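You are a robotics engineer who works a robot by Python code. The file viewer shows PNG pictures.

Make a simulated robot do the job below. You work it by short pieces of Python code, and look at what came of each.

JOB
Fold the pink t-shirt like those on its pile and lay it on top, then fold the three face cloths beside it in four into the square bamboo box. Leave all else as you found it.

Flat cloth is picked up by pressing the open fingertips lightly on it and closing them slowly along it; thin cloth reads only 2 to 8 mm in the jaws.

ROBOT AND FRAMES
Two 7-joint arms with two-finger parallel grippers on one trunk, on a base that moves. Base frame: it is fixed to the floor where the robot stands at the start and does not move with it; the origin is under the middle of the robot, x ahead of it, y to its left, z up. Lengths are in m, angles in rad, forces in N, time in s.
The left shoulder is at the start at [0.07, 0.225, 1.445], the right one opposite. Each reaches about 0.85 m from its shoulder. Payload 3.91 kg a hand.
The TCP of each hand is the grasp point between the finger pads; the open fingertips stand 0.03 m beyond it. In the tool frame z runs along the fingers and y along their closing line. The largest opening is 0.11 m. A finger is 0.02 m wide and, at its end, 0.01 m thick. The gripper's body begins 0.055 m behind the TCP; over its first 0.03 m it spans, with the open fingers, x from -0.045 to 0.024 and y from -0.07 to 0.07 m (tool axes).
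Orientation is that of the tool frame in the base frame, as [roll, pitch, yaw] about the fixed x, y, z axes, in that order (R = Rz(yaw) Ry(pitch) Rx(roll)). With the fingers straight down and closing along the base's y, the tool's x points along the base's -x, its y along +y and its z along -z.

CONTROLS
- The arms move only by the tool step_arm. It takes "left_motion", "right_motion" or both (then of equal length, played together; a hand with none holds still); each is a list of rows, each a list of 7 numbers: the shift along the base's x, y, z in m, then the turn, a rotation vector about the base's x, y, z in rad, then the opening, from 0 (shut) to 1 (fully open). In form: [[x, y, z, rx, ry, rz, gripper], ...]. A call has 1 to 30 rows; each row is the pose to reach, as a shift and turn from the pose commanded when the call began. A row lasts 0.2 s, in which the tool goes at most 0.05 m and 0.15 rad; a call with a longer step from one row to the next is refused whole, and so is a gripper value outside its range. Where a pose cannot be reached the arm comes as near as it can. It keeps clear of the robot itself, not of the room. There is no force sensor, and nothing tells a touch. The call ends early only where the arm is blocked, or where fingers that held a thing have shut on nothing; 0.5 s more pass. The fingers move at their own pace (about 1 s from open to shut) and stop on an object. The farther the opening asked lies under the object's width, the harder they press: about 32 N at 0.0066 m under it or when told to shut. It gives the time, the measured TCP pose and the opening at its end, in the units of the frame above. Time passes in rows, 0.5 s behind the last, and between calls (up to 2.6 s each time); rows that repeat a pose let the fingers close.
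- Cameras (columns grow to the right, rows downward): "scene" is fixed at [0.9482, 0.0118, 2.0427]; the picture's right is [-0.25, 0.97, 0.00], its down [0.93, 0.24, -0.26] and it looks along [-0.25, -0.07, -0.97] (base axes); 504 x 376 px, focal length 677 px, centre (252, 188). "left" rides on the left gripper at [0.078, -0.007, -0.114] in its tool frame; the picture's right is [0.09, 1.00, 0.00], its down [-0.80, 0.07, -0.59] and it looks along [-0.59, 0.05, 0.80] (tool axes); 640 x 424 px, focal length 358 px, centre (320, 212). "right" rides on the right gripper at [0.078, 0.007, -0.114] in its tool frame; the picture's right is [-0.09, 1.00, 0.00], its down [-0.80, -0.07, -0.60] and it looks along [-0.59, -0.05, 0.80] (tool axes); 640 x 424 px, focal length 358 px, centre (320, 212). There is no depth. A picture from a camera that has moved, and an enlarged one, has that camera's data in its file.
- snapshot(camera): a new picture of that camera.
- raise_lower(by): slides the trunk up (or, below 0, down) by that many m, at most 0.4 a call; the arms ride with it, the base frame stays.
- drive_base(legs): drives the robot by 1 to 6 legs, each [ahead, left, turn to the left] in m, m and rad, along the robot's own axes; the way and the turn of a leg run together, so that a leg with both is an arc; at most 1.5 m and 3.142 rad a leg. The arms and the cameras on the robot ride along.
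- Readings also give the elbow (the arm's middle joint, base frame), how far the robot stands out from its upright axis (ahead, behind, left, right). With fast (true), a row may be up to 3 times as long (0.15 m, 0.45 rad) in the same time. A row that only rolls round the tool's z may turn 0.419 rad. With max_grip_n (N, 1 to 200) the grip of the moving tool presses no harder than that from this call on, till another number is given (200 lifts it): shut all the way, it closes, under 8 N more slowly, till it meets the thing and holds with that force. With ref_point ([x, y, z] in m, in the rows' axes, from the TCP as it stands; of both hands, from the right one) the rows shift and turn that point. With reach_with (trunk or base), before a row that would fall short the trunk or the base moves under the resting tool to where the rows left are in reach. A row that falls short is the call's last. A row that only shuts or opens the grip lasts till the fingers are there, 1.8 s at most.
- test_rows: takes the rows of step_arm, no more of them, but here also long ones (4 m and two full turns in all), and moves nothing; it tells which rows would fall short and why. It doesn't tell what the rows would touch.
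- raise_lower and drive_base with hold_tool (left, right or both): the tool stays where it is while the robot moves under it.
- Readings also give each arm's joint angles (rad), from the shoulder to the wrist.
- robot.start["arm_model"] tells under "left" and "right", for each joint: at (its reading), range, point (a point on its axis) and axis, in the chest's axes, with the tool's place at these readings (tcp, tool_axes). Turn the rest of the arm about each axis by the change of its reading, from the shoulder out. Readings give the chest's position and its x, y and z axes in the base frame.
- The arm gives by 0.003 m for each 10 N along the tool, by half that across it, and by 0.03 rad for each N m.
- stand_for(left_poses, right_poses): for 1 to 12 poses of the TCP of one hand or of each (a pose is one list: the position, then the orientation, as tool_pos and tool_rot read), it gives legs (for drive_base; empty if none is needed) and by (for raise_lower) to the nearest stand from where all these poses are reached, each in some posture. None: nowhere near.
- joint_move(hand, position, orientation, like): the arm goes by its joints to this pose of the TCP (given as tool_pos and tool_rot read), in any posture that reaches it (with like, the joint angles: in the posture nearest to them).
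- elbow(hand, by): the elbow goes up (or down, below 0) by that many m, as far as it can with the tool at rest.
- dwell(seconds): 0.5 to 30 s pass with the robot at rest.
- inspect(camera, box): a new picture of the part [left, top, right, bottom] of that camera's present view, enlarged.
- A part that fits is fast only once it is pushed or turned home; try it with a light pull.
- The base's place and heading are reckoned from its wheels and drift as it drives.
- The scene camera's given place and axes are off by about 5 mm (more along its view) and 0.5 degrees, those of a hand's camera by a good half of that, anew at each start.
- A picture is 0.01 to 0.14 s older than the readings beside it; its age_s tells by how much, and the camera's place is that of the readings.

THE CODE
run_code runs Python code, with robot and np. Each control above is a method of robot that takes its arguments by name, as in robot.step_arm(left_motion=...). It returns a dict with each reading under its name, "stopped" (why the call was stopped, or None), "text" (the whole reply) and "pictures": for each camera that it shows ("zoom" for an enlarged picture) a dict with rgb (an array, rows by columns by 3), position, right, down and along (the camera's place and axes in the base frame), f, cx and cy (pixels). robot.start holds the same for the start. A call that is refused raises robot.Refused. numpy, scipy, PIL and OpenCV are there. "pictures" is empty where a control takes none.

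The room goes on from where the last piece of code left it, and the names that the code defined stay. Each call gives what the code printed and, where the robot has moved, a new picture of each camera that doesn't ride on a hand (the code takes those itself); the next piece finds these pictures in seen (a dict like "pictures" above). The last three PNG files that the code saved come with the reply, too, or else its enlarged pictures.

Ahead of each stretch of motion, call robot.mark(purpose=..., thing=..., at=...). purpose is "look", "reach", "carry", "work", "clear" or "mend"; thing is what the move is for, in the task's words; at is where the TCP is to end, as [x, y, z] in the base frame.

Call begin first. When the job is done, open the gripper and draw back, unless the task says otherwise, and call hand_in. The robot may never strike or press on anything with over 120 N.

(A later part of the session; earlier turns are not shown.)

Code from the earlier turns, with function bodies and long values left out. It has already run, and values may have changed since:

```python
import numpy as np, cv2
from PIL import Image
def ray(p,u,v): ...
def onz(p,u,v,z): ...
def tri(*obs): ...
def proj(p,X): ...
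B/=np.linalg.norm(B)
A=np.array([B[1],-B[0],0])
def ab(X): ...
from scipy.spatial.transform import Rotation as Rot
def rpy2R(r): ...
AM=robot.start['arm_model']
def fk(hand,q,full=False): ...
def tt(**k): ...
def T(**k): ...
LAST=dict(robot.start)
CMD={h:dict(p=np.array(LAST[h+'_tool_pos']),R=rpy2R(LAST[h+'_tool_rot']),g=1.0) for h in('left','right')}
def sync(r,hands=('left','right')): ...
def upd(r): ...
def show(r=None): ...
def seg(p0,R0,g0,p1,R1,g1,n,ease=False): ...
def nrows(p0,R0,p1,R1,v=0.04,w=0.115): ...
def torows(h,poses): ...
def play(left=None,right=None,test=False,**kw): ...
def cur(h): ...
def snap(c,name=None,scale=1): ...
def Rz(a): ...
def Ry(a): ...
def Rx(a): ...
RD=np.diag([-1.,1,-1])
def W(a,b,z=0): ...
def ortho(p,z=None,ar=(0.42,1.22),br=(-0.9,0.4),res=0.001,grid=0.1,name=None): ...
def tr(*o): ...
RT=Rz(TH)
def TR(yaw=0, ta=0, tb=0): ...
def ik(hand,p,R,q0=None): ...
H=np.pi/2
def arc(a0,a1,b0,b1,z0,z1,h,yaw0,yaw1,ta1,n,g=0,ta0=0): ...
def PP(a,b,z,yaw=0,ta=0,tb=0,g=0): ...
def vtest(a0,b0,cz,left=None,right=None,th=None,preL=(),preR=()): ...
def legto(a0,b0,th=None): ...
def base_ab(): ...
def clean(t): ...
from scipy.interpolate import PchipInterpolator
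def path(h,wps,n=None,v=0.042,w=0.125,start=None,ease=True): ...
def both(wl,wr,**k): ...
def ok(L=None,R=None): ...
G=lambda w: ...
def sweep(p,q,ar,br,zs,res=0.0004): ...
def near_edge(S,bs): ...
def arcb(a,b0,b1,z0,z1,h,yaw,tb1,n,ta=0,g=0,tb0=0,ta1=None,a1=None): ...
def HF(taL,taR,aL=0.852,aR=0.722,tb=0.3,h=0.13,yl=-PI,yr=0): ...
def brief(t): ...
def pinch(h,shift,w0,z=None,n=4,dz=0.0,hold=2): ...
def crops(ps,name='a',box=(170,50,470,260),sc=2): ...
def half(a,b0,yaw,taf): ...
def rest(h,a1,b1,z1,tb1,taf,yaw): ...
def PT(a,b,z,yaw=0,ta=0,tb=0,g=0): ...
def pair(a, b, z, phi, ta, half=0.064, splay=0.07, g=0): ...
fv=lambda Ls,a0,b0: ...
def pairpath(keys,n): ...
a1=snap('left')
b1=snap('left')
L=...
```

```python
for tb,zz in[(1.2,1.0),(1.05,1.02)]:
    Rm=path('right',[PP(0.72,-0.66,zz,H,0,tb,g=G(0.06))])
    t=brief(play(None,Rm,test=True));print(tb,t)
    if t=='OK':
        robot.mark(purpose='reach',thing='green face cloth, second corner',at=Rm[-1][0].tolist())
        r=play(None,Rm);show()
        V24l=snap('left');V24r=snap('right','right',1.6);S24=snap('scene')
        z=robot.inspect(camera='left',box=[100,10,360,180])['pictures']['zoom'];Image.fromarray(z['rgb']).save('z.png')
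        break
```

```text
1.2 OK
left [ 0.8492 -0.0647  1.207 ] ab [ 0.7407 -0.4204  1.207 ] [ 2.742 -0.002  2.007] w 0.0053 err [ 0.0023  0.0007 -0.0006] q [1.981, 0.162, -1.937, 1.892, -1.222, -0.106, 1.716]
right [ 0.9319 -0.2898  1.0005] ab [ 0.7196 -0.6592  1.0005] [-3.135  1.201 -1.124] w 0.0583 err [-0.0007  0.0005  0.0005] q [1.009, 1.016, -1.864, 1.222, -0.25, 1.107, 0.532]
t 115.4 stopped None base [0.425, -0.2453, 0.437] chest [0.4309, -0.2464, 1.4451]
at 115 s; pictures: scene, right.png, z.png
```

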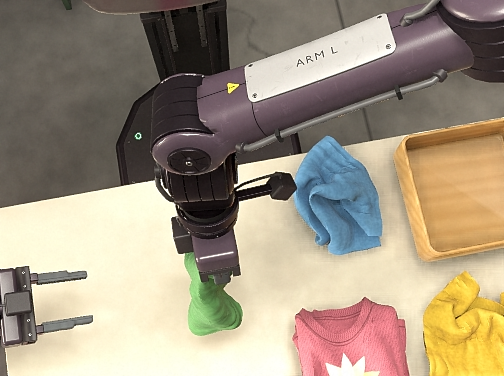

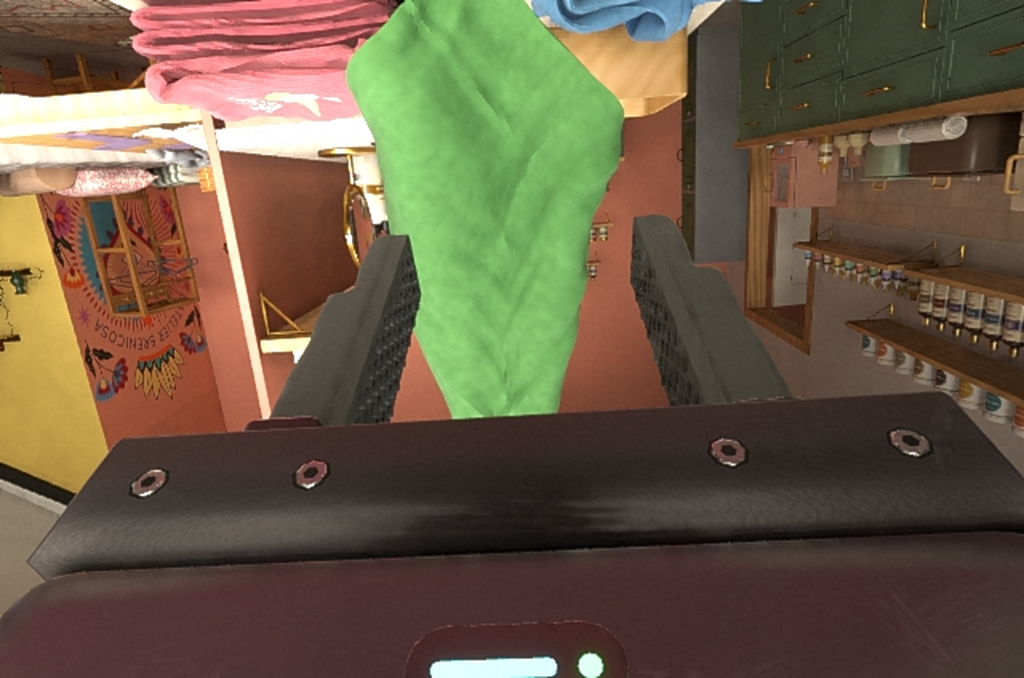

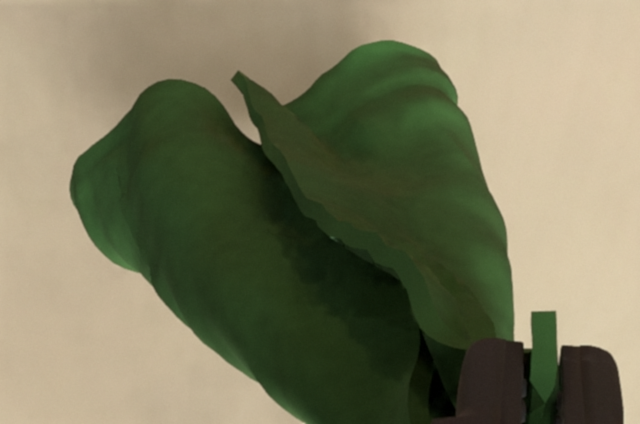

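```python
tipL=np.array(LAST['left_tool_pos'])+rpy2R(LAST['left_tool_rot'])[:,2]*0.03;print('tip',ab(tipL))
def atdist(p,u,v,c,d):
    o,r_=ray(p,u,v);w=o-c;b_=w@r_;disc=b_*b_-(w@w-d*d);return o+r_*(-b_+np.sqrt(disc))
for d in(0.21,0.23,0.25,0.27): print(d,ab(atdist(z,237,73,tipL,d)))
for (u,v) in[(72,185),(175,80),(390,40),(457,95)]: print((u,v),ab(atdist(z,u,v,tipL,0.25)))
def onplane(p,u,v,n,d):
    o,r_=ray(p,u,v);return o+r_*(d-o@n)/(r_@n)
for (u,v) in[(348,68),(622,110),(410,0),(530,0)]: print((u,v),ab(onplane(V24r,u/1.6,v/1.6,B,-0.41)))
tr((z,72,185),(V24r,622/1.6,110/1.6));tr((z,457,95),(V24r,348/1.6,68/1.6))
```

```text
tip [ 0.7524 -0.4203  1.1794]
0.21 [ 0.7273 -0.4125  0.971 ]
0.23 [ 0.7295 -0.4167  0.9505]
0.25 [ 0.7318 -0.4209  0.9302]
0.27 [ 0.734 -0.425  0.91 ]
(72, 185) [ 0.668  -0.4551  0.9466]
(175, 80) [ 0.7092 -0.4227  0.9331]
(390, 40) [ 0.7907 -0.4083  0.9326]
(457, 95) [ 0.8171 -0.4274  0.938 ]
(348, 68) [ 0.8203 -0.41    0.8921]
(622, 110) [ 0.6528 -0.41    0.9304]
(410, 0) [ 0.7771 -0.41    0.8582]
(530, 0) [ 0.7054 -0.41    0.8645]
[ 0.6638 -0.4593  0.935 ] [0.0034 0.0034]
[ 0.8216 -0.4339  0.8995] [0.0083 0.0083]
at 115 s; pictures: none, as the robot has not moved
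```

```python
def RH(az,lean):  # right hand pointing along azimuth az (table frame), lean from vertical, camera underneath
    return RT@Rz(az)@Ry(-lean)@RD
def PR(tip,R,g): return (np.array(tip)-R[:,2]*0.03,R,g)
for yaw,ta,tb in[(0,0.2,0),(0,0.4,0),(0,0.1,0.2),(-0.3,0.3,0),(0.4,0.2,0)]:
    L,Rm=both([PT(0.74,-0.42,1.19,yaw,ta,tb)],[PR(W(0.63,-0.53,1.0),RH(0.8,1.15),G(0.035))])
    print(yaw,ta,tb,len(L),brief(play(L,Rm,test=True)))
```

```text
0 0.2 0 13 L:13 joint 5, 7 at its end  0.002
0 0.4 0 13 L:12, 13 joint 5, 7 at its end  0.003
0 0.1 0.2 13 OK
-0.3 0.3 0 11 OK
0.4 0.2 0 16 L:12, 13, 14, 15, 16 joint 5, 7 at its end  0.002
at 115 s; pictures: scene
```

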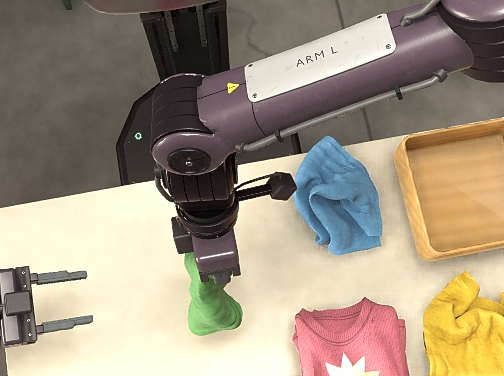

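```python
L,Rm=both([PT(0.74,-0.42,1.20,-0.1,0.12,0.18)],[PR(W(0.62,-0.50,0.985),RH(0.6,1.1),G(0.035))],w=0.11)
if ok(L,Rm):
    r=play(L,Rm);show()
    V25l=snap('left');V25r=snap('right','right',1.6);S25=snap('scene')
    z=robot.inspect(camera='left',box=[170,0,470,200])['pictures']['zoom'];Image.fromarray(z['rgb']).save('z.png')
```

```text
left [ 0.8497 -0.07    1.229 ] ab [ 0.7389 -0.4254  1.229 ] [ 2.948  0.103 -2.8  ] w 0.0053 err [ 0.0022  0.001  -0.0003] q [2.042, -0.023, -1.965, 1.581, -1.358, 0.344, 3.019]
right [ 0.7587 -0.2109  0.9993] ab [ 0.5965 -0.5141  0.9993] [ 3.135  1.094 -2.105] w 0.0367 err [-0.0017  0.0003  0.0007] q [0.309, 1.051, -1.749, 2.035, 0.787, -0.216, 0.607]
t 118.7 stopped None base [0.425, -0.2453, 0.437] chest [0.4291, -0.2467, 1.4452]
at 121 s; pictures: scene, right.png, z.png
```

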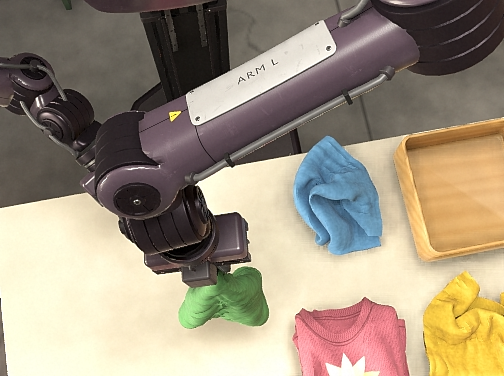

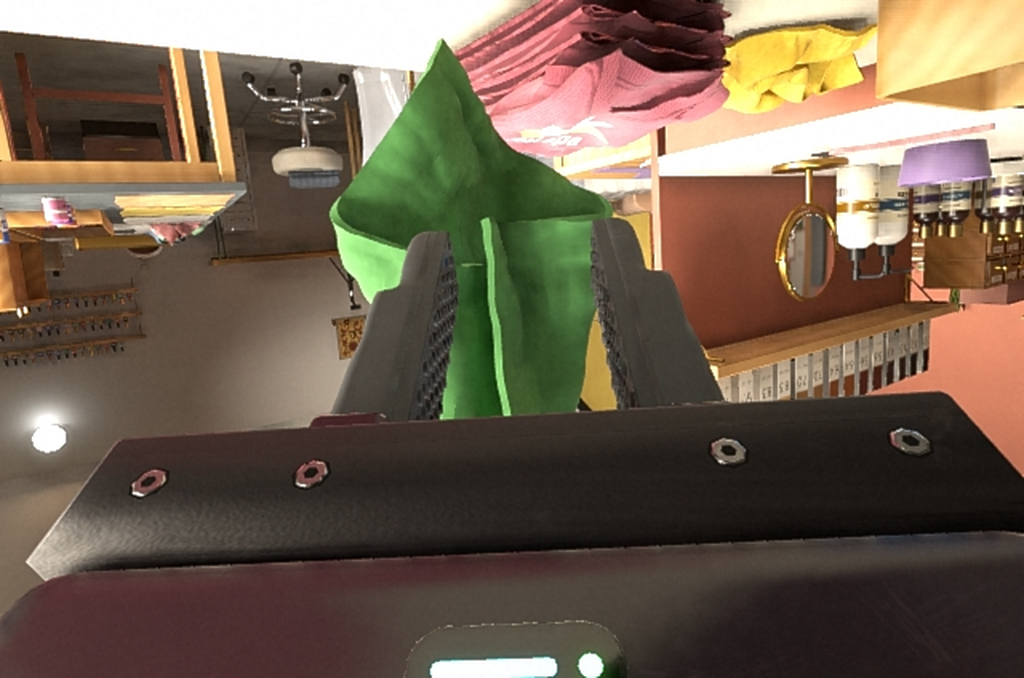

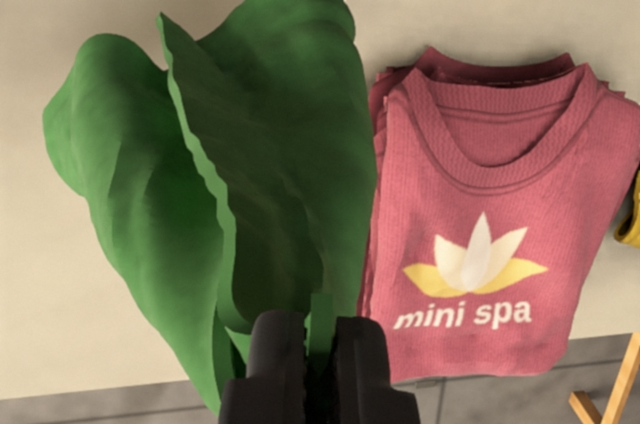

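```python
C=tr((z,162,14),(V25r,486/1.6,220/1.6))
tipL=np.array(LAST['left_tool_pos'])+rpy2R(LAST['left_tool_rot'])[:,2]*0.03;print('tip',ab(tipL),np.linalg.norm(ab(tipL)-C))
def match(p,pts,q,poly):
    poly=np.array(poly,float);t=np.linspace(0,len(poly)-1,200);pp=np.c_[np.interp(t,range(len(poly)),poly[:,0]),np.interp(t,range(len(poly)),poly[:,1])]
    for u,v in pts:
        best=min((tri((p,u,v),(q,*x))[1][0],i) for i,x in enumerate(pp));x,e=tri((p,u,v),(q,*pp[best[1]]));print(ab(x),round(e[0],4),pp[best[1]].round())
match(V25r,[(491/1.6,280/1.6),(497/1.6,340/1.6),(507/1.6,410/1.6)],z,[(162,14),(173,80),(190,140),(222,195),(230,240),(226,310)])
print('lower edge');match(z,[(180,27),(195,41)],V25r,np.array([(486,220),(500,222),(550,219),(600,213)])/1.6)
zr=robot.inspect(camera='right',box=[190,10,420,230])
print(ab(V25r['position']))
```

```text
[ 0.7329 -0.4428  0.9687] [0.0022 0.0022]
tip [ 0.7425 -0.4199  1.1997] 0.23232905236808993
[ 0.7269 -0.4444  0.998 ] 0.0004 [162.  14.]
[ 0.7252 -0.4445  1.0279] 0.0001 [165.  31.]
[ 0.7214 -0.4444  1.0635] 0.0 [168.  49.]
lower edge
[ 0.7391 -0.4374  0.9681] 0.0005 [304. 138.]
[ 0.7451 -0.4321  0.9679] 0.0 [305. 138.]
[ 0.4795 -0.5858  0.9823]
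at 121 s; pictures: 312_zoom.png
```

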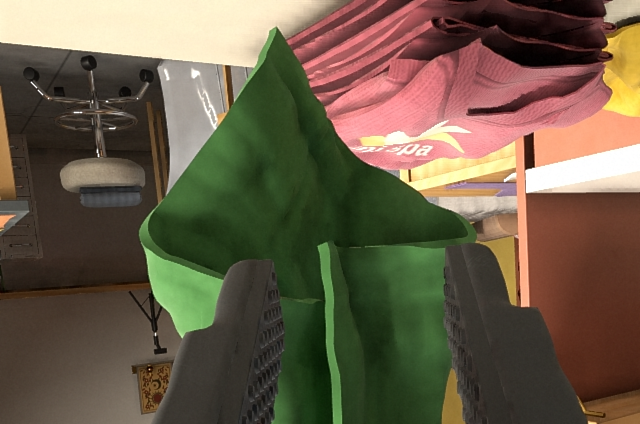

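```python
Rg=RH(0.68,1.12);d=Rg[:,2];tipT=W(0.746,-0.4315,0.980)
Rm=path('right',[PR(tipT-d*0.045,Rg,G(0.030))],v=0.03)
if ok(None,Rm):
    r=play(None,Rm);show()
    V26l=snap('left');V26r=snap('right','right',1.6)
    z=robot.inspect(camera='left',box=[170,0,470,200])['pictures']['zoom'];Image.fromarray(z['rgb']).save('z.png')
```

```text
left [ 0.8498 -0.07    1.2291] ab [ 0.739  -0.4254  1.2291] [ 2.946  0.103 -2.801] w 0.0053 err [ 0.0023  0.001  -0.0002] q [2.042, -0.023, -1.963, 1.585, -1.36, 0.344, 3.021]
right [ 0.8287 -0.1331  1.0137] ab [ 0.693  -0.4735  1.0137] [ 3.138  1.119 -2.026] w 0.0297 err [-0.0006  0.0002  0.001 ] q [0.515, 0.941, -1.641, 1.925, 0.492, -0.279, 0.775]
t 121.9 stopped None base [0.425, -0.2453, 0.437] chest [0.4301, -0.246, 1.4453]
at 123 s; pictures: scene, right.png, z.png
```

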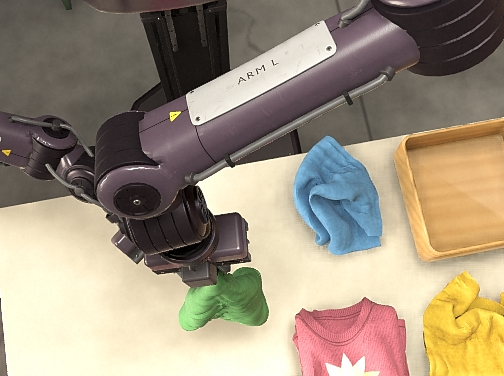

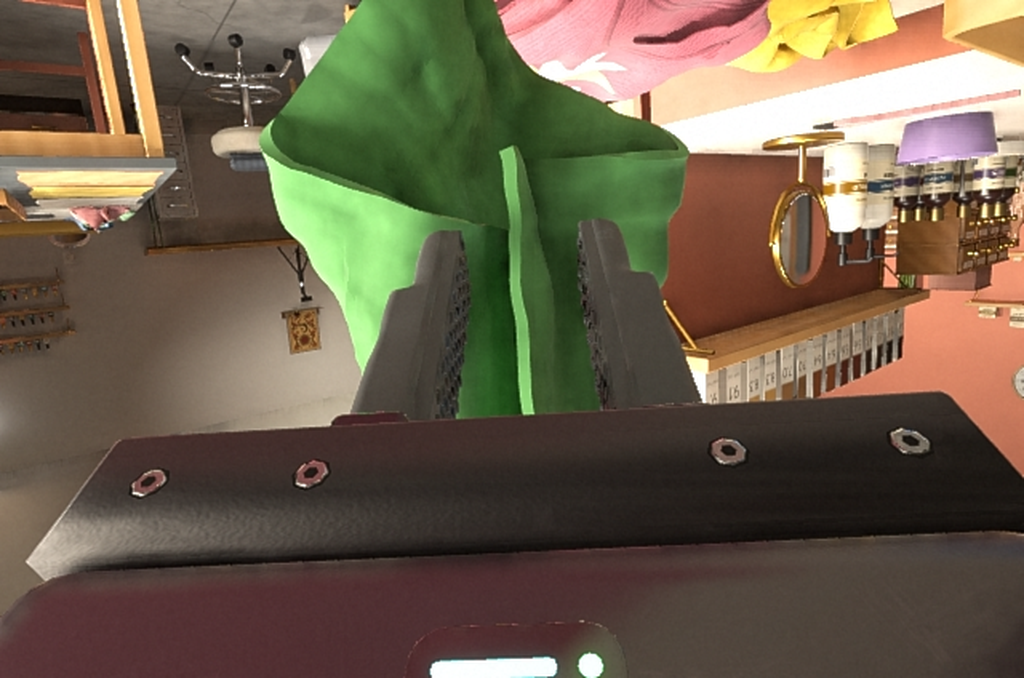

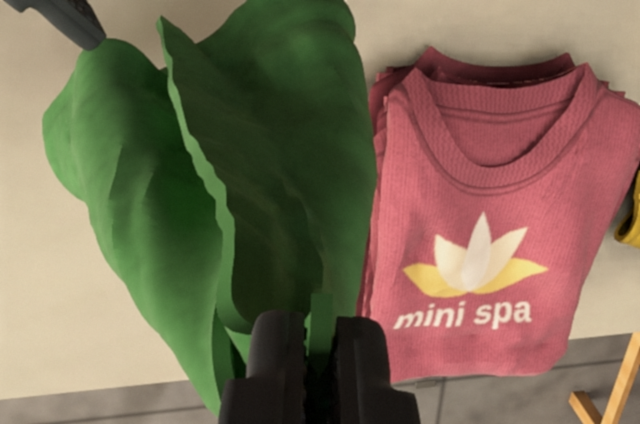

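```python
tr((z,162,18),(V26r,508/1.6,149/1.6))
Rm=path('right',[PR(tipT+d*0.002,Rg,G(0.030))],v=0.016)
Rm+=[(Rm[-1][0],Rg,G(0.015)),(Rm[-1][0],Rg,0)]
r=play(None,Rm);show()
V27l=snap('left');V27r=snap('right','right',1.6)
z=robot.inspect(camera='left',box=[170,0,470,200])['pictures']['zoom'];Image.fromarray(z['rgb']).save('z.png')
```

```text
[ 0.7339 -0.4426  0.9678] [0.0032 0.0032]
left [ 0.8499 -0.0699  1.2291] ab [ 0.7391 -0.4254  1.2291] [ 2.946  0.103 -2.801] w 0.0053 err [ 0.0024  0.0011 -0.0002] q [2.042, -0.023, -1.963, 1.585, -1.36, 0.344, 3.021]
right [ 0.8468 -0.0942  0.9929] ab [ 0.726  -0.446   0.9929] [-3.142  1.124 -2.021] w 0.0029 err [-0.001   0.001   0.0007] q [0.534, 0.799, -1.604, 1.768, 0.442, -0.276, 0.81]
t 125.5 stopped None base [0.425, -0.2453, 0.437] chest [0.43, -0.2458, 1.4453]
at 126 s; pictures: scene, right.png, z.png
```

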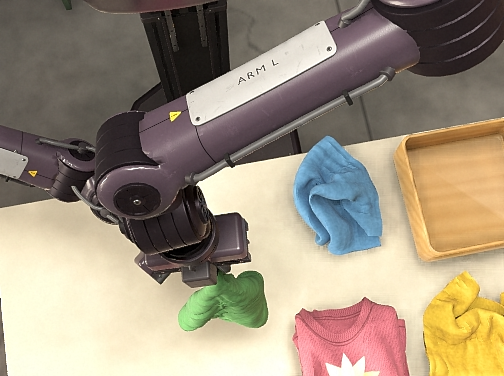

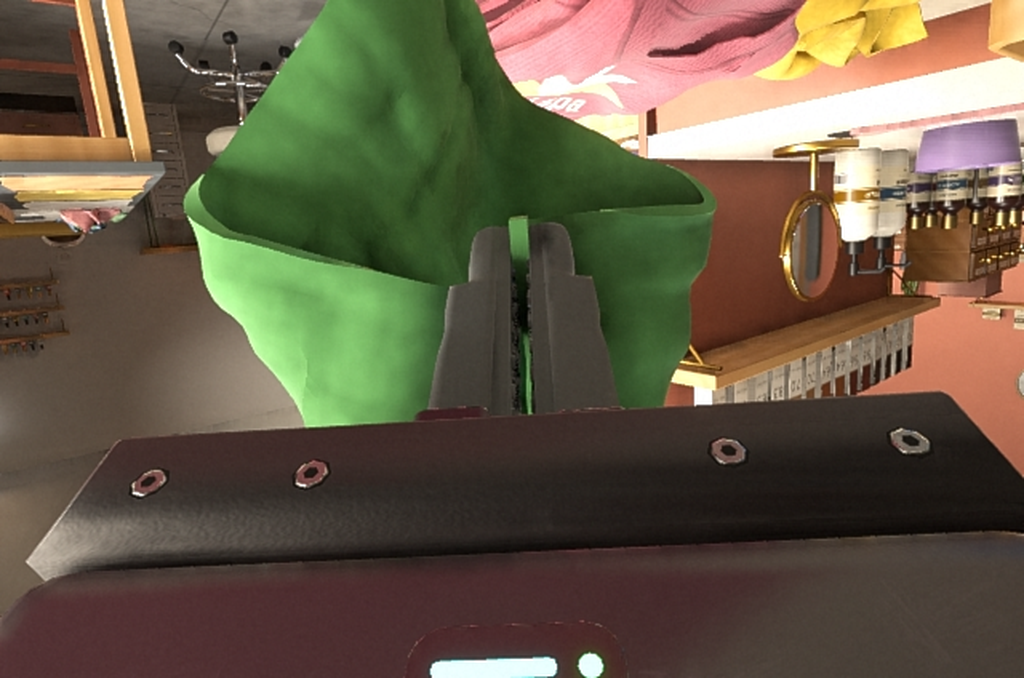

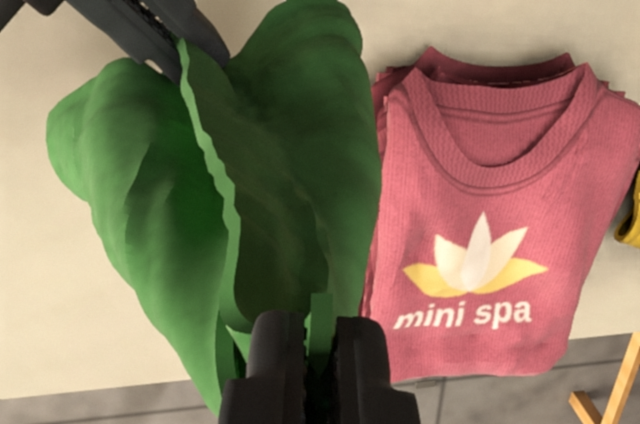

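```python
def tip(h): p,R,g=cur(h);return p+R[:,2]*0.03
def slerp(R0,R1,u): return Rot.from_rotvec(Rot.from_matrix(R1@R0.T).as_rotvec()*u).as_matrix()@R0
def spread(cF,sep,RL,RR,n,dirF=None):
    l0,r0=tip('left'),tip('right');c0=(l0+r0)/2;v0=l0-r0;s0=np.linalg.norm(v0);v0/=s0;v1=B if dirF is None else dirF
    ax=np.cross(v0,v1);an=np.arctan2(np.linalg.norm(ax),v0@v1);ax/=np.linalg.norm(ax)+1e-9
    L=[];Rm=[]
    for i in range(1,n+1):
        t=i/n;u=0.5*t+0.5*(3*t*t-2*t**3);v=Rot.from_rotvec(ax*an*u).apply(v0);s_=s0+(sep-s0)*u-0.012*np.sin(np.pi*u);c=c0+(cF-c0)*u
        L.append(PR(c+v*s_/2,slerp(CMD['left']['R'],RL,u),0));Rm.append(PR(c-v*s_/2,slerp(CMD['right']['R'],RR,u),0))
    return L,Rm
print(np.linalg.norm(tip('left')-tip('right')))
for yl,ta,tb in[(0.5,0.1,-0.2),(0.2,0.1,-0.2),(0,0.1,-0.2),(-0.1,0.1,0)]:
    L,Rm=spread(W(0.66,-0.48,1.10),0.21,TR(yl,ta,tb),TR(H,0.25,0.0),14)
    t=brief(play(L,Rm,test=True));print(yl,t)
    if t=='OK':
        robot.mark(purpose='work',thing='green face cloth, spread it',at=Rm[-1][0].tolist())
        r=play(L,Rm);show()
        V28l=snap('left','left',1.6);V28r=snap('right','right',1.6);S28=snap('scene','scene',2)
        break
```

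```text
0.22123836254466098
0.5 L:2, 3, 4, 5, 6, 7, 8, 9, 10, 11, 12, 13, 14 joint 5, 7 at its end  0.006
0.2 L:3, 4, 5, 6, 7, 8, 9, 10, 11, 12, 13, 14 joint 5, 7 at its end  0.01
0 L:4, 5, 6, 7, 8, 9, 10 joint 5, 7 at its end  0.009
-0.1 L:5, 6, 7, 8, 9, 10, 11, 12, 13, 14 joint 5, 7 at its end  0.012
at 126 s; pictures: scene
```

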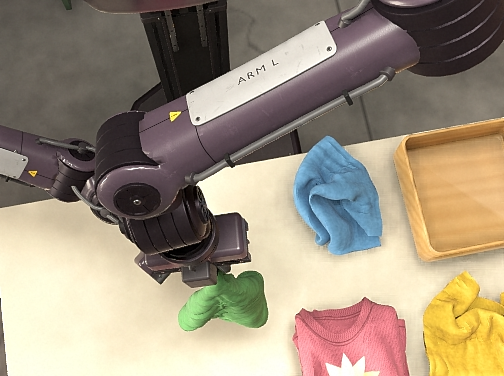

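```python
def tochest(p,R):
    C_=np.array(LAST['chest axes']).T;return C_.T@(p-np.array(LAST['chest position'])),C_.T@R
def manifold(hand,p,R,q0,steps=14,dq=0.25):
    pc,Rc=tochest(p,R);q=np.array(q0,float);out=[]
    lo,hi=np.array(AM[hand]['range']).T
    def res(q): pp,RR=fk(hand,q);return np.r_[(pp-pc),Rot.from_matrix(RR@Rc.T).as_rotvec()*0.3]
    def J(q): r0=res(q);return np.array([(res(q+1e-5*np.eye(7)[i])-r0)/1e-5 for i in range(7)]).T
    def solve(q):
        for _ in range(40):
            st=np.linalg.lstsq(J(q),res(q),rcond=None)[0];q=q-st*min(1,0.3/(np.abs(st).max()+1e-9))
        return q
    q=solve(q);prev=None
    for i in range(steps):
        print(np.round(q,2),'elbow',np.round(fk(hand,q,True)[2][3],2),'' if np.all((q>lo)&(q<hi)) else 'X')
        n=np.linalg.svd(J(q))[2][-1]
        if prev is None:
            if fk(hand,q+0.01*n,True)[2][3][2]>fk(hand,q,True)[2][3][2]: n=-n
        elif n@prev<0: n=-n
        prev=n;q=solve(q+dq*n)
print('now');manifold('left',*cur('left')[:2],LAST['left_joint angles'],10,0.45)
print('target');manifold('left',*PT(0.70,-0.375,1.10,0.0,0.15,-0.2)[:2],LAST['left_joint angles'],10,0.45)
for aa,yl in[(0.76,-0.1),(0.78,0.1),(0.72,-0.35),(0.68,-0.45)]:
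    L,Rm=spread(W(aa,-0.48,1.10),0.21,TR(yl,0.1,-0.1),TR(H,0.2,0.0),14);print(aa,yl,brief(play(L,Rm,test=True)))
```

```text
now
[ 2.04 -0.02 -1.97  1.58 -1.36  0.35  3.02] elbow [0.34 0.2  0.13] X
[ 1.84  0.03 -1.74  1.51 -1.59  0.14  2.94] elbow [0.36 0.21 0.08] X
[ 1.64  0.03 -1.51  1.45 -1.8  -0.09  2.91] elbow [0.36 0.22 0.02] X
[ 1.45 -0.01 -1.27  1.38 -2.01 -0.32  2.92] elbow [ 0.36  0.2  -0.03] X
[ 1.29 -0.09 -1.04  1.3  -2.23 -0.55  3.  ] elbow [ 0.35  0.18 -0.07] X
[ 1.17 -0.2  -0.84  1.22 -2.47 -0.75  3.14] elbow [ 0.34  0.15 -0.1 ] X
[ 1.08 -0.32 -0.68  1.15 -2.75 -0.89  3.35] elbow [ 0.32  0.12 -0.12] X
[ 1.02 -0.43 -0.56  1.1  -3.04 -0.96  3.62] elbow [ 0.3   0.09 -0.12] X
[ 0.95 -0.53 -0.46  1.11 -3.34 -0.95  3.9 ] elbow [ 0.28  0.07 -0.13] X
[ 0.87 -0.64 -0.35  1.17 -3.63 -0.86  4.16] elbow [ 0.26  0.04 -0.14] X
target
[ 1.81  0.49 -2.05  2.02 -0.94 -0.09  3.05] elbow [0.33 0.35 0.06] X
[ 1.58  0.56 -1.79  1.99 -1.15 -0.2   2.95] elbow [ 0.33  0.37 -0.  ] 
[ 1.33  0.58 -1.51  1.96 -1.35 -0.31  2.88] elbow [ 0.32  0.37 -0.06] 
[ 1.09  0.54 -1.22  1.93 -1.55 -0.44  2.82] elbow [ 0.3   0.36 -0.12] X
[ 0.87  0.44 -0.96  1.89 -1.76 -0.59  2.79] elbow [ 0.29  0.34 -0.17] X
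[ 0.7   0.29 -0.72  1.85 -1.99 -0.76  2.8 ] elbow [ 0.26  0.3  -0.21] X
[ 0.59  0.11 -0.53  1.79 -2.27 -0.92  2.88] elbow [ 0.25  0.25 -0.24] X
[ 0.53 -0.06 -0.4   1.74 -2.57 -1.04  3.05] elbow [ 0.23  0.2  -0.25] X
[ 0.5  -0.2  -0.32  1.7  -2.89 -1.11  3.29] elbow [ 0.22  0.16 -0.25] X
[ 0.47 -0.33 -0.26  1.69 -3.21 -1.12  3.57] elbow [ 0.21  0.12 -0.24] X
0.76 -0.1 OK
0.78 0.1 OK
0.72 -0.35 OK
0.68 -0.45 OK
at 126 s; pictures: scene
```

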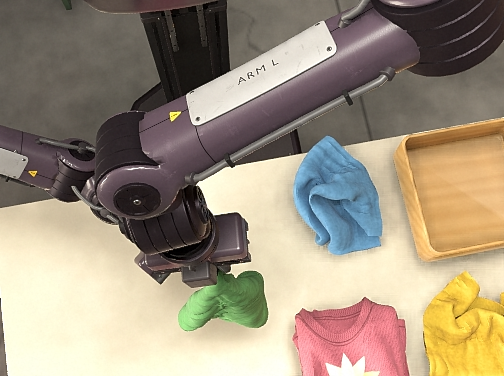

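```python
L,Rm=spread(W(0.74,-0.49,1.10),0.212,TR(-0.2,0.1,-0.1),TR(H,0.2,0.0),14)
if ok(L,Rm):
    robot.mark(purpose='work',thing='green face cloth, spread it',at=Rm[-1][0].tolist())
    r=play(L,Rm);show()
    V28l=snap('left','left',1.6);V28r=snap('right','right',1.6);S28=snap('scene','scene',2)
```

```text
left [ 0.8311 -0.0287  1.1289] ab [ 0.7397 -0.3801  1.1289] [-3.063  0.117 -2.903] w 0.0053 err [ 0.002   0.002  -0.0008] q [1.843, 0.323, -2.072, 1.799, -1.0, 0.07, 2.834]
right [ 0.9173 -0.2256  1.13  ] ab [ 0.7338 -0.5949  1.13  ] [-2.941 -0.005 -1.131] w 0.0027 err [-0.0007  0.0008  0.0006] q [1.457, 0.874, -1.614, 1.988, -1.388, -0.305, 1.08]
t 129.6 stopped None base [0.425, -0.2453, 0.437] chest [0.4307, -0.2445, 1.445]
at 131 s; pictures: scene, left.png, right.png, scene.png
```

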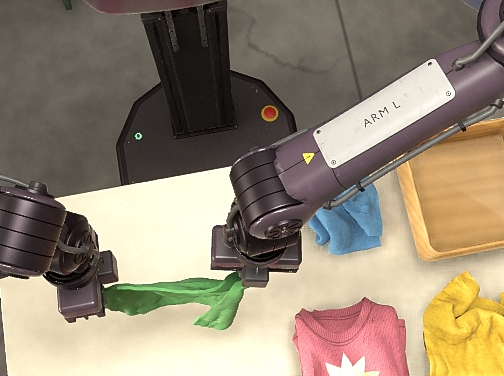

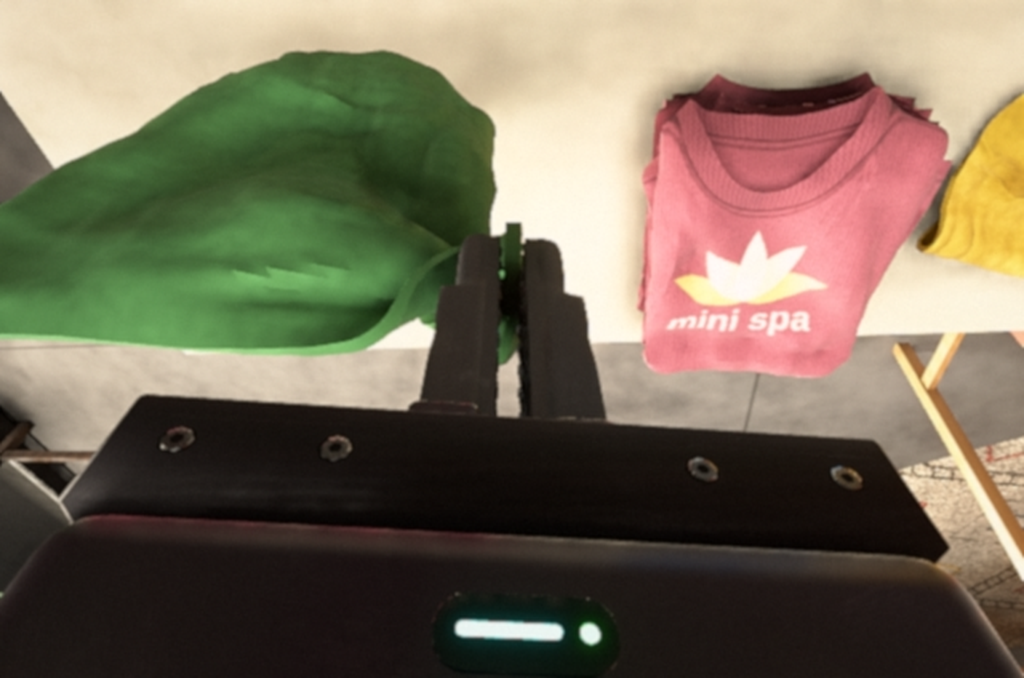

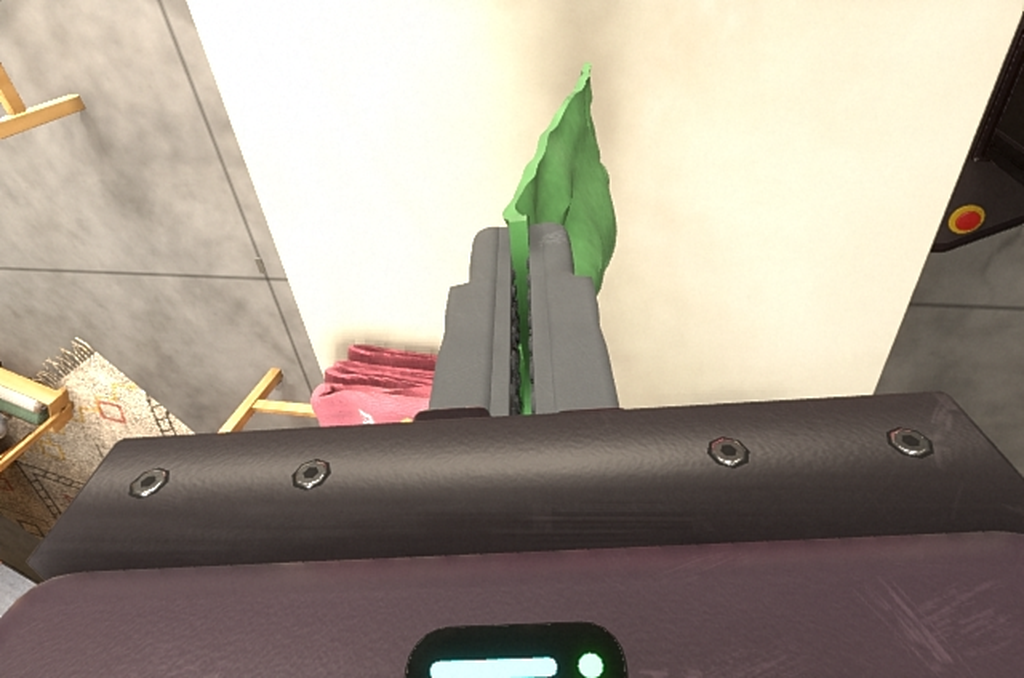

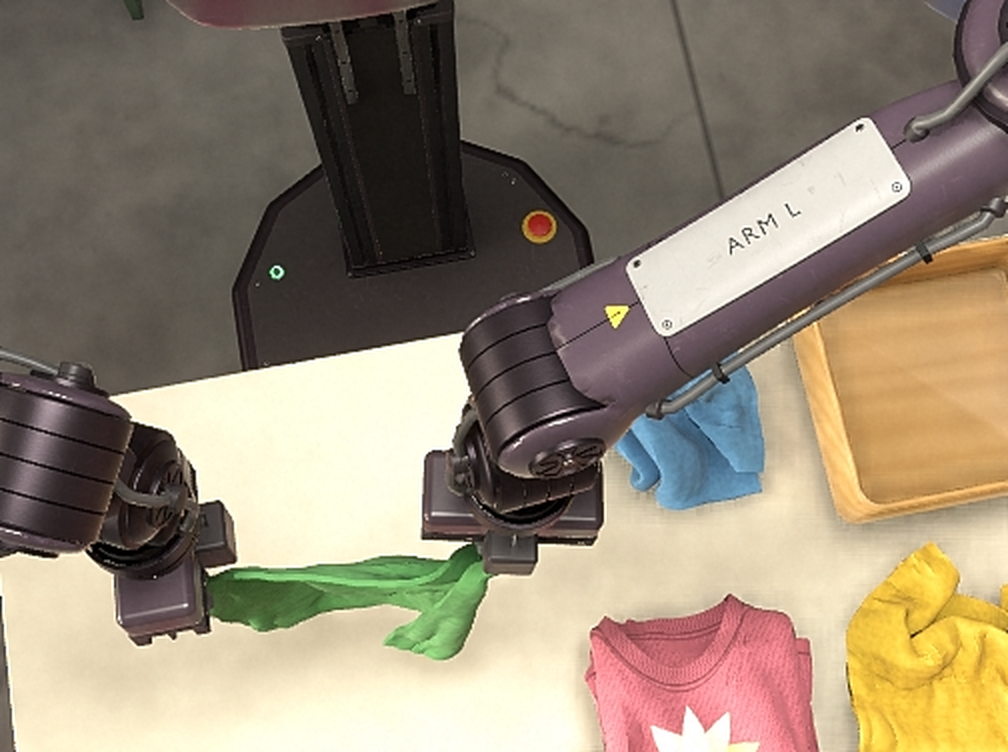

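```python
def two(keys,n,ease=0.45):
    # keys: a,b,z,sep,yawL,taL,tbL,yawR,taR,tbR
    keys=np.array(keys,float);d=np.r_[0,np.cumsum(np.maximum(np.linalg.norm(np.diff(keys[:,:3],axis=0),axis=1),0.25*np.abs(np.diff(keys[:,4:],axis=0)).max(1))+1e-3)]
    f=PchipInterpolator(d,keys,axis=0);u=np.arange(1,n+1)/n;u=(1-ease)*u+ease*(3*u*u-2*u**3);L=[];Rm=[]
    for x in u:
        a,b,z_,s_,yl,tal,tbl,yr,tar,tbr=f(x*d[-1]);L.append(PT(a,b+s_/2,z_,yl,tal,tbl));Rm.append(PT(a,b-s_/2,z_,yr,tar,tbr))
    return L,Rm
for ye in(0.5,0.25,0.0,-0.2):
    L,Rm=two([(0.74,-0.49,1.10,0.212,-0.2,0.1,-0.1,H,0.2,0),(0.80,-0.50,1.075,0.218,0.0,0.05,-0.15,H,0.1,0),(0.79,-0.50,1.03,0.22,0.1,0.05,-0.15,H,0.1,0),(0.725,-0.50,0.965,0.22,0.1+0.3*(ye-0.1),0.1,-0.2,H,0.25,0),(0.645,-0.50,0.89,0.22,0.1+0.7*(ye-0.1),0.15,-0.25,H,0.4,0),(0.58,-0.50,0.835,0.22,ye,0.2,-0.3,H,0.5,0),(0.56,-0.50,0.822,0.22,ye,0.2,-0.3,H,0.5,0)],20)
    t=brief(play(L,Rm,test=True));print(ye,t)
    if t=='OK':
        robot.mark(purpose='work',thing='green face cloth, lay it flat',at=Rm[-1][0].tolist())
        r=play(L,Rm);show()
        V29l=snap('left','left',1.6);V29r=snap('right','right',1.6);S29=snap('scene','scene',2)
        break
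```

```text
0.5 OK
left [ 0.6653 -0.107   0.85  ] ab [ 0.5563 -0.3803  0.85  ] [-2.784  0.033 -2.227] w 0.0053 err [ 0.0014  0.0016 -0.0001] q [0.682, 0.579, -1.876, 1.679, -0.269, -0.682, 2.594]
right [ 0.7525 -0.3179  0.8494] ab [ 0.5453 -0.6082  0.8494] [-2.646 -0.005 -1.129] w 0.0027 err [-0.001   0.0015  0.0011] q [0.663, 0.867, -2.178, 1.792, 0.489, -0.894, -0.009]
t 136.6 stopped None base [0.425, -0.2453, 0.437] chest [0.4282, -0.2456, 1.445]
at 137 s; pictures: scene, left.png, right.png, scene.png
```

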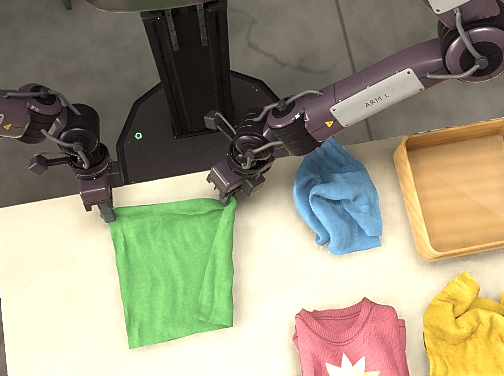

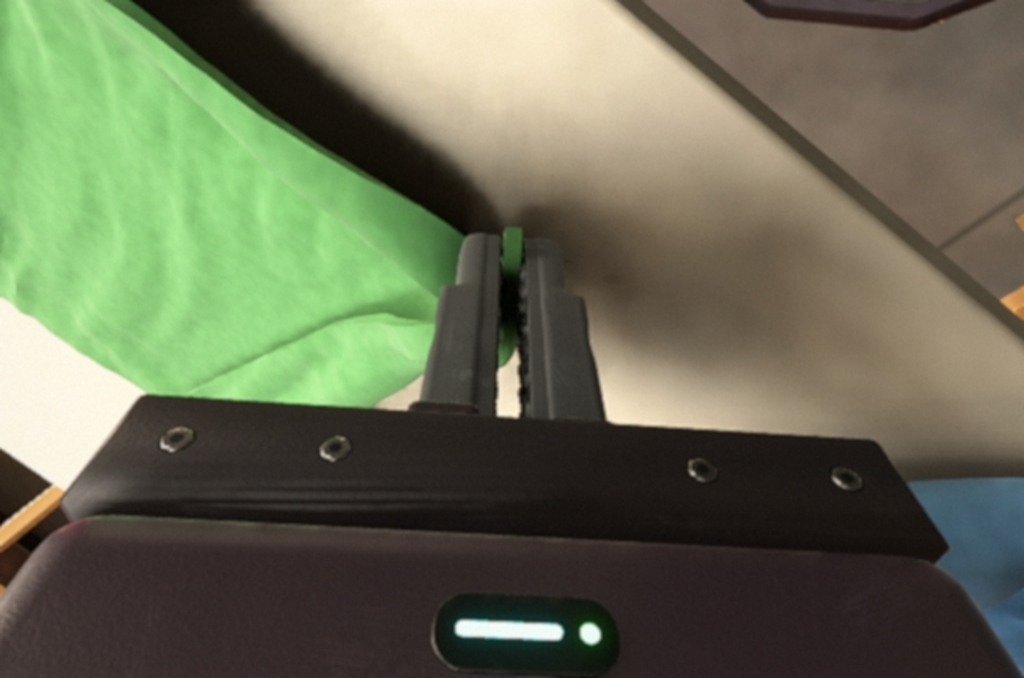

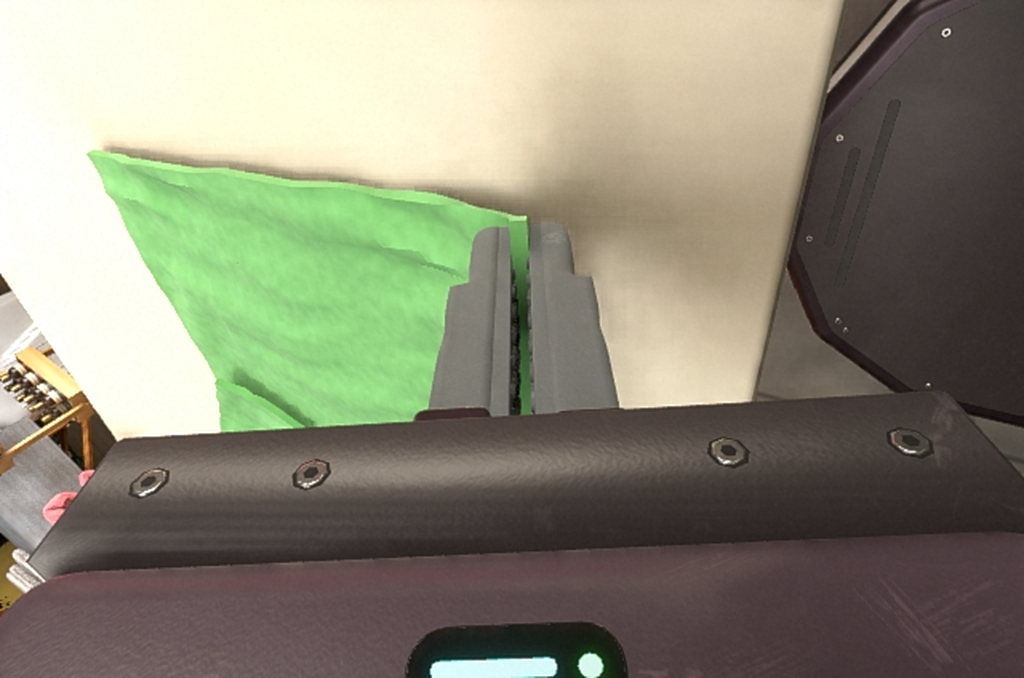

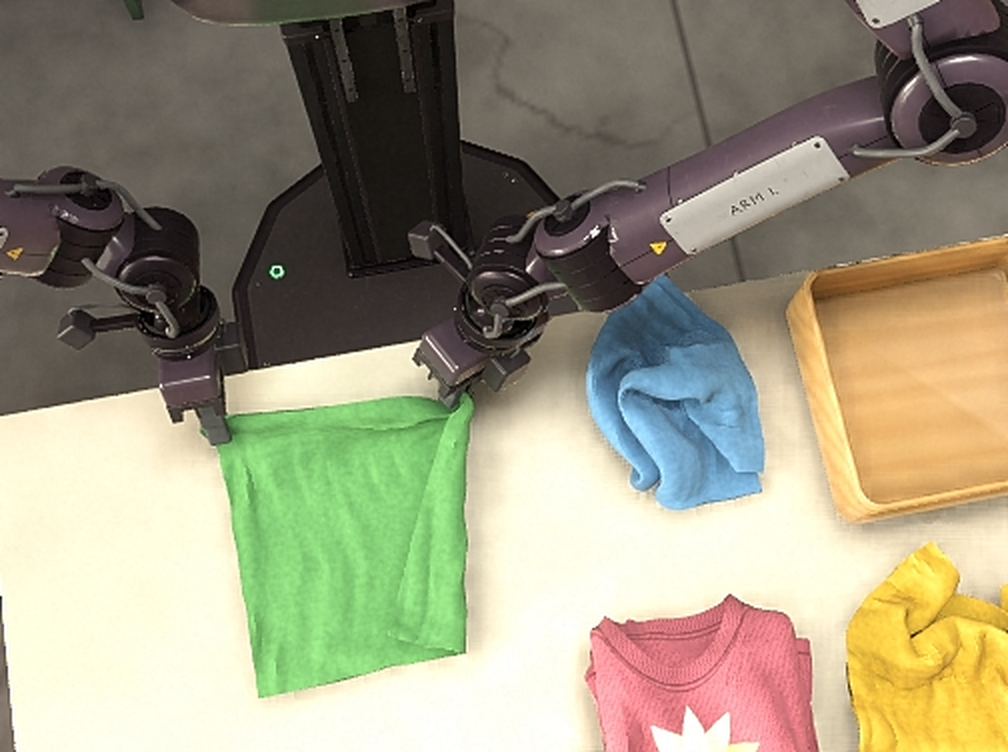

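```python
k=dict(ar=(0.48,0.86),br=(-0.68,-0.28),grid=0.05,res=0.0005)
im0=ortho(S29,z=0.806,**k)
L=[PT(0.560,-0.389,0.822,0.5,0.2,-0.28,G(0.016)),PT(0.557,-0.383,0.822,0.5,0.18,-0.22,G(0.03)),PT(0.552,-0.372,0.822,0.45,0.15,-0.16,G(0.034)),PT(0.547,-0.358,0.824,0.4,0.12,-0.1,G(0.034)),PT(0.545,-0.348,0.84,0.35,0.1,-0.05,G(0.034))]
L+=path('left',[PT(0.60,-0.37,0.885,0.2,0.08,0,G(0.034)),PT(0.76,-0.425,0.875,0,0,0,G(0.034))],start=L[-1],v=0.035)
if ok(L):
    robot.mark(purpose='mend',thing='green face cloth, folded-over corner',at=L[-1][0].tolist())
    r=play(L);show()
    V30l=snap('left','left',1.6);V30r=snap('right','right',1.6);S30=snap('scene')
    Image.fromarray(np.hstack([im0,ortho(V30l,z=0.808,**k)])).save('a.png')
```

```text
left [ 0.8706 -0.0591  0.9047] ab [ 0.7624 -0.4244  0.9047] [ 3.14   0.002 -2.703] w 0.0343 err [ 0.002   0.0016 -0.0003] q [0.88, -0.012, -1.304, 0.764, -1.164, -0.639, 2.122]
right [ 0.7518 -0.3183  0.8496] ab [ 0.5445 -0.6083  0.8496] [-2.646 -0.005 -1.129] w 0.0027 err [-0.0017  0.0011  0.0013] q [0.663, 0.866, -2.182, 1.794, 0.496, -0.895, -0.012]
t 139.8 stopped None base [0.425, -0.2453, 0.437] chest [0.4293, -0.246, 1.445]
at 140 s; pictures: scene, left.png, right.png, a.png
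```

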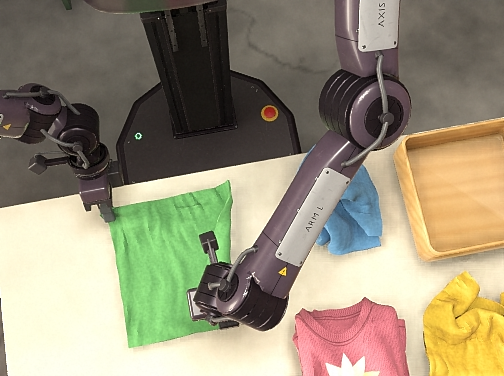

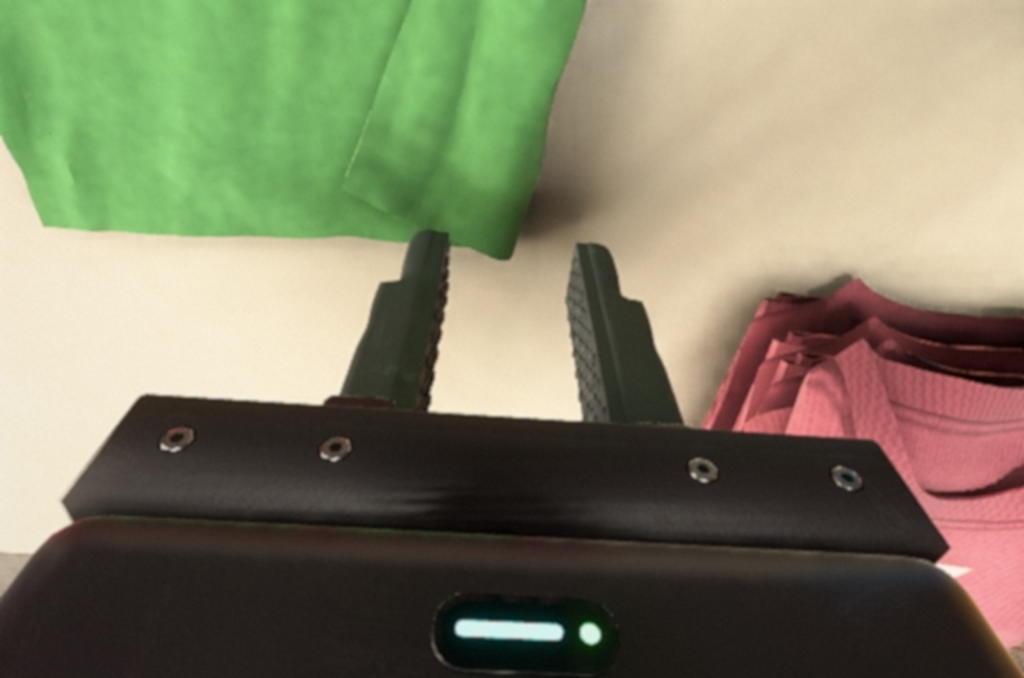

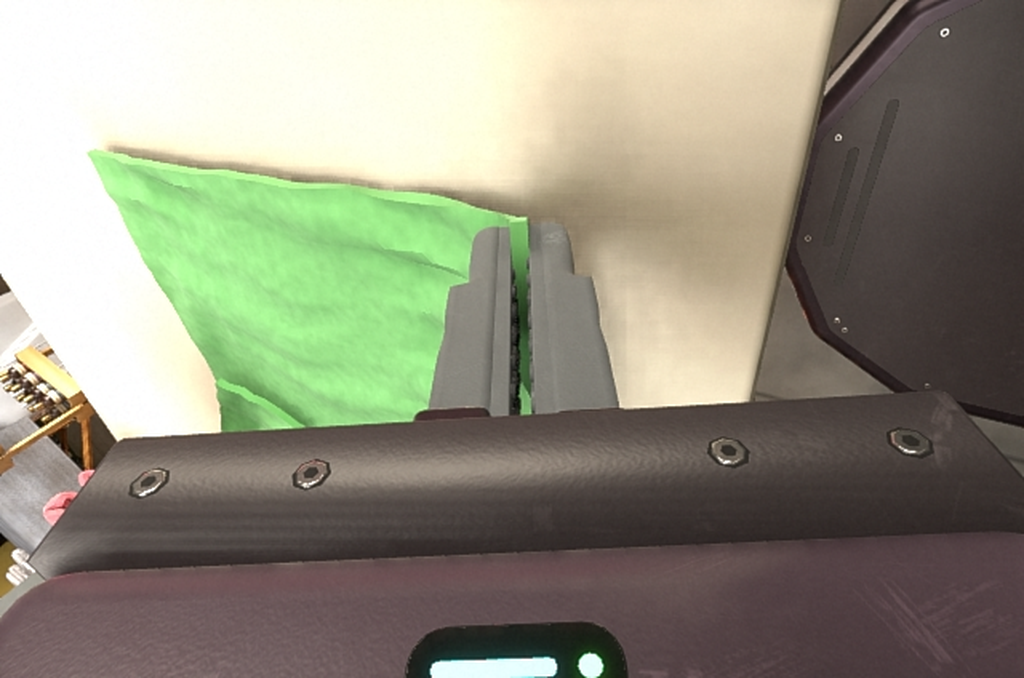

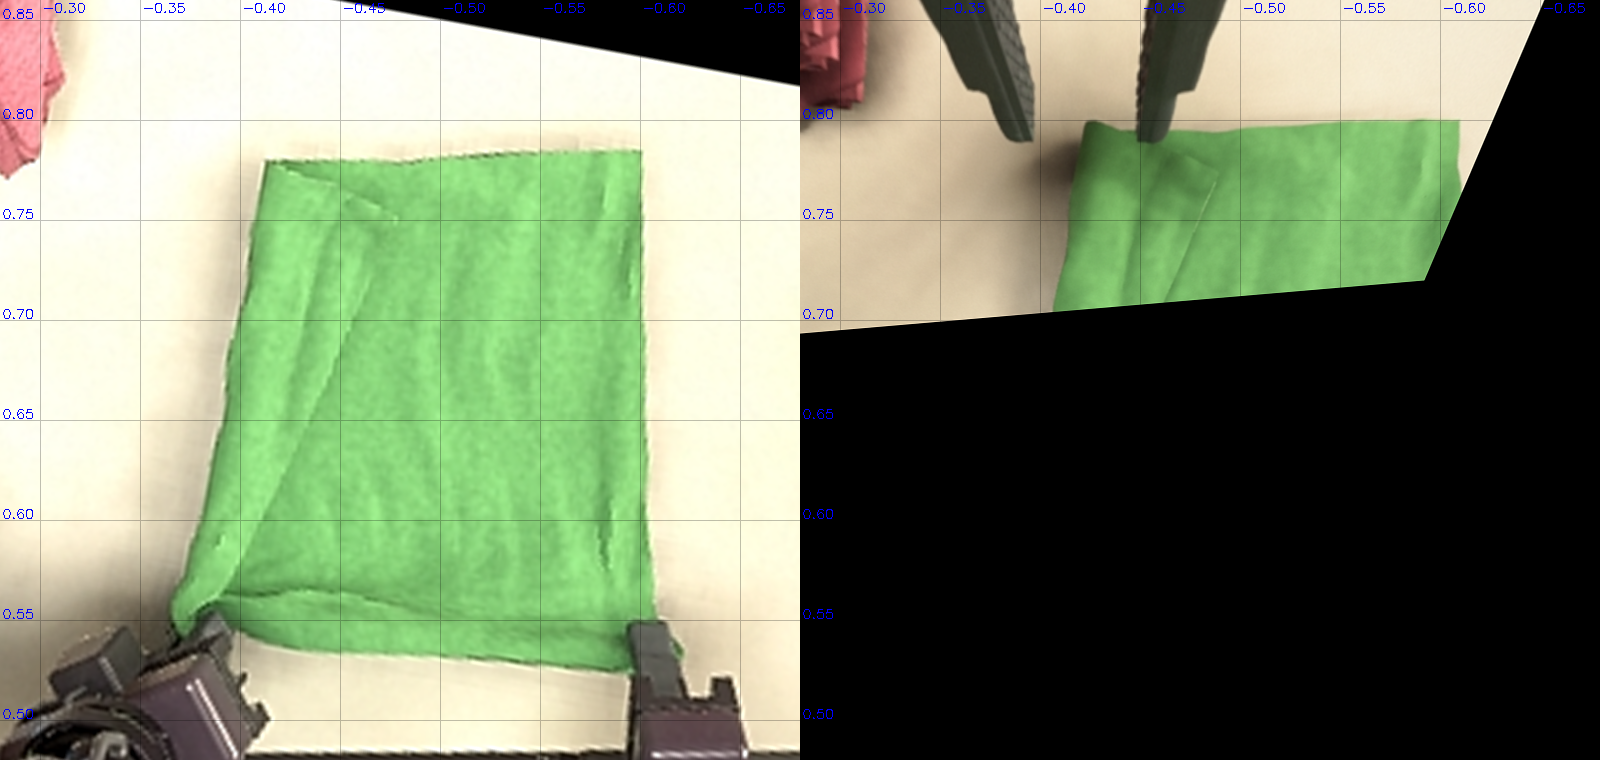

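```python
tr((V30l,344/1.6,187/1.6),(V30r,217/1.6,379/1.6));tr((V30l,44/1.6,226/1.6),(V30r,90/1.6,152/1.6))
zr=robot.inspect(camera='right',box=[100,195,220,275])['pictures']['zoom']
zl=robot.inspect(camera='left',box=[180,30,380,180])['pictures']['zoom']
zs=robot.inspect(camera='scene',box=[90,170,260,300])['pictures']['zoom']
```

```text
[ 0.7705 -0.4867  0.814 ] [0.0004 0.0004]
[ 0.8019 -0.6125  0.804 ] [0.0001 0.0001]
at 140 s; pictures: 352_zoom.png, 353_zoom.png, 354_zoom.png
```

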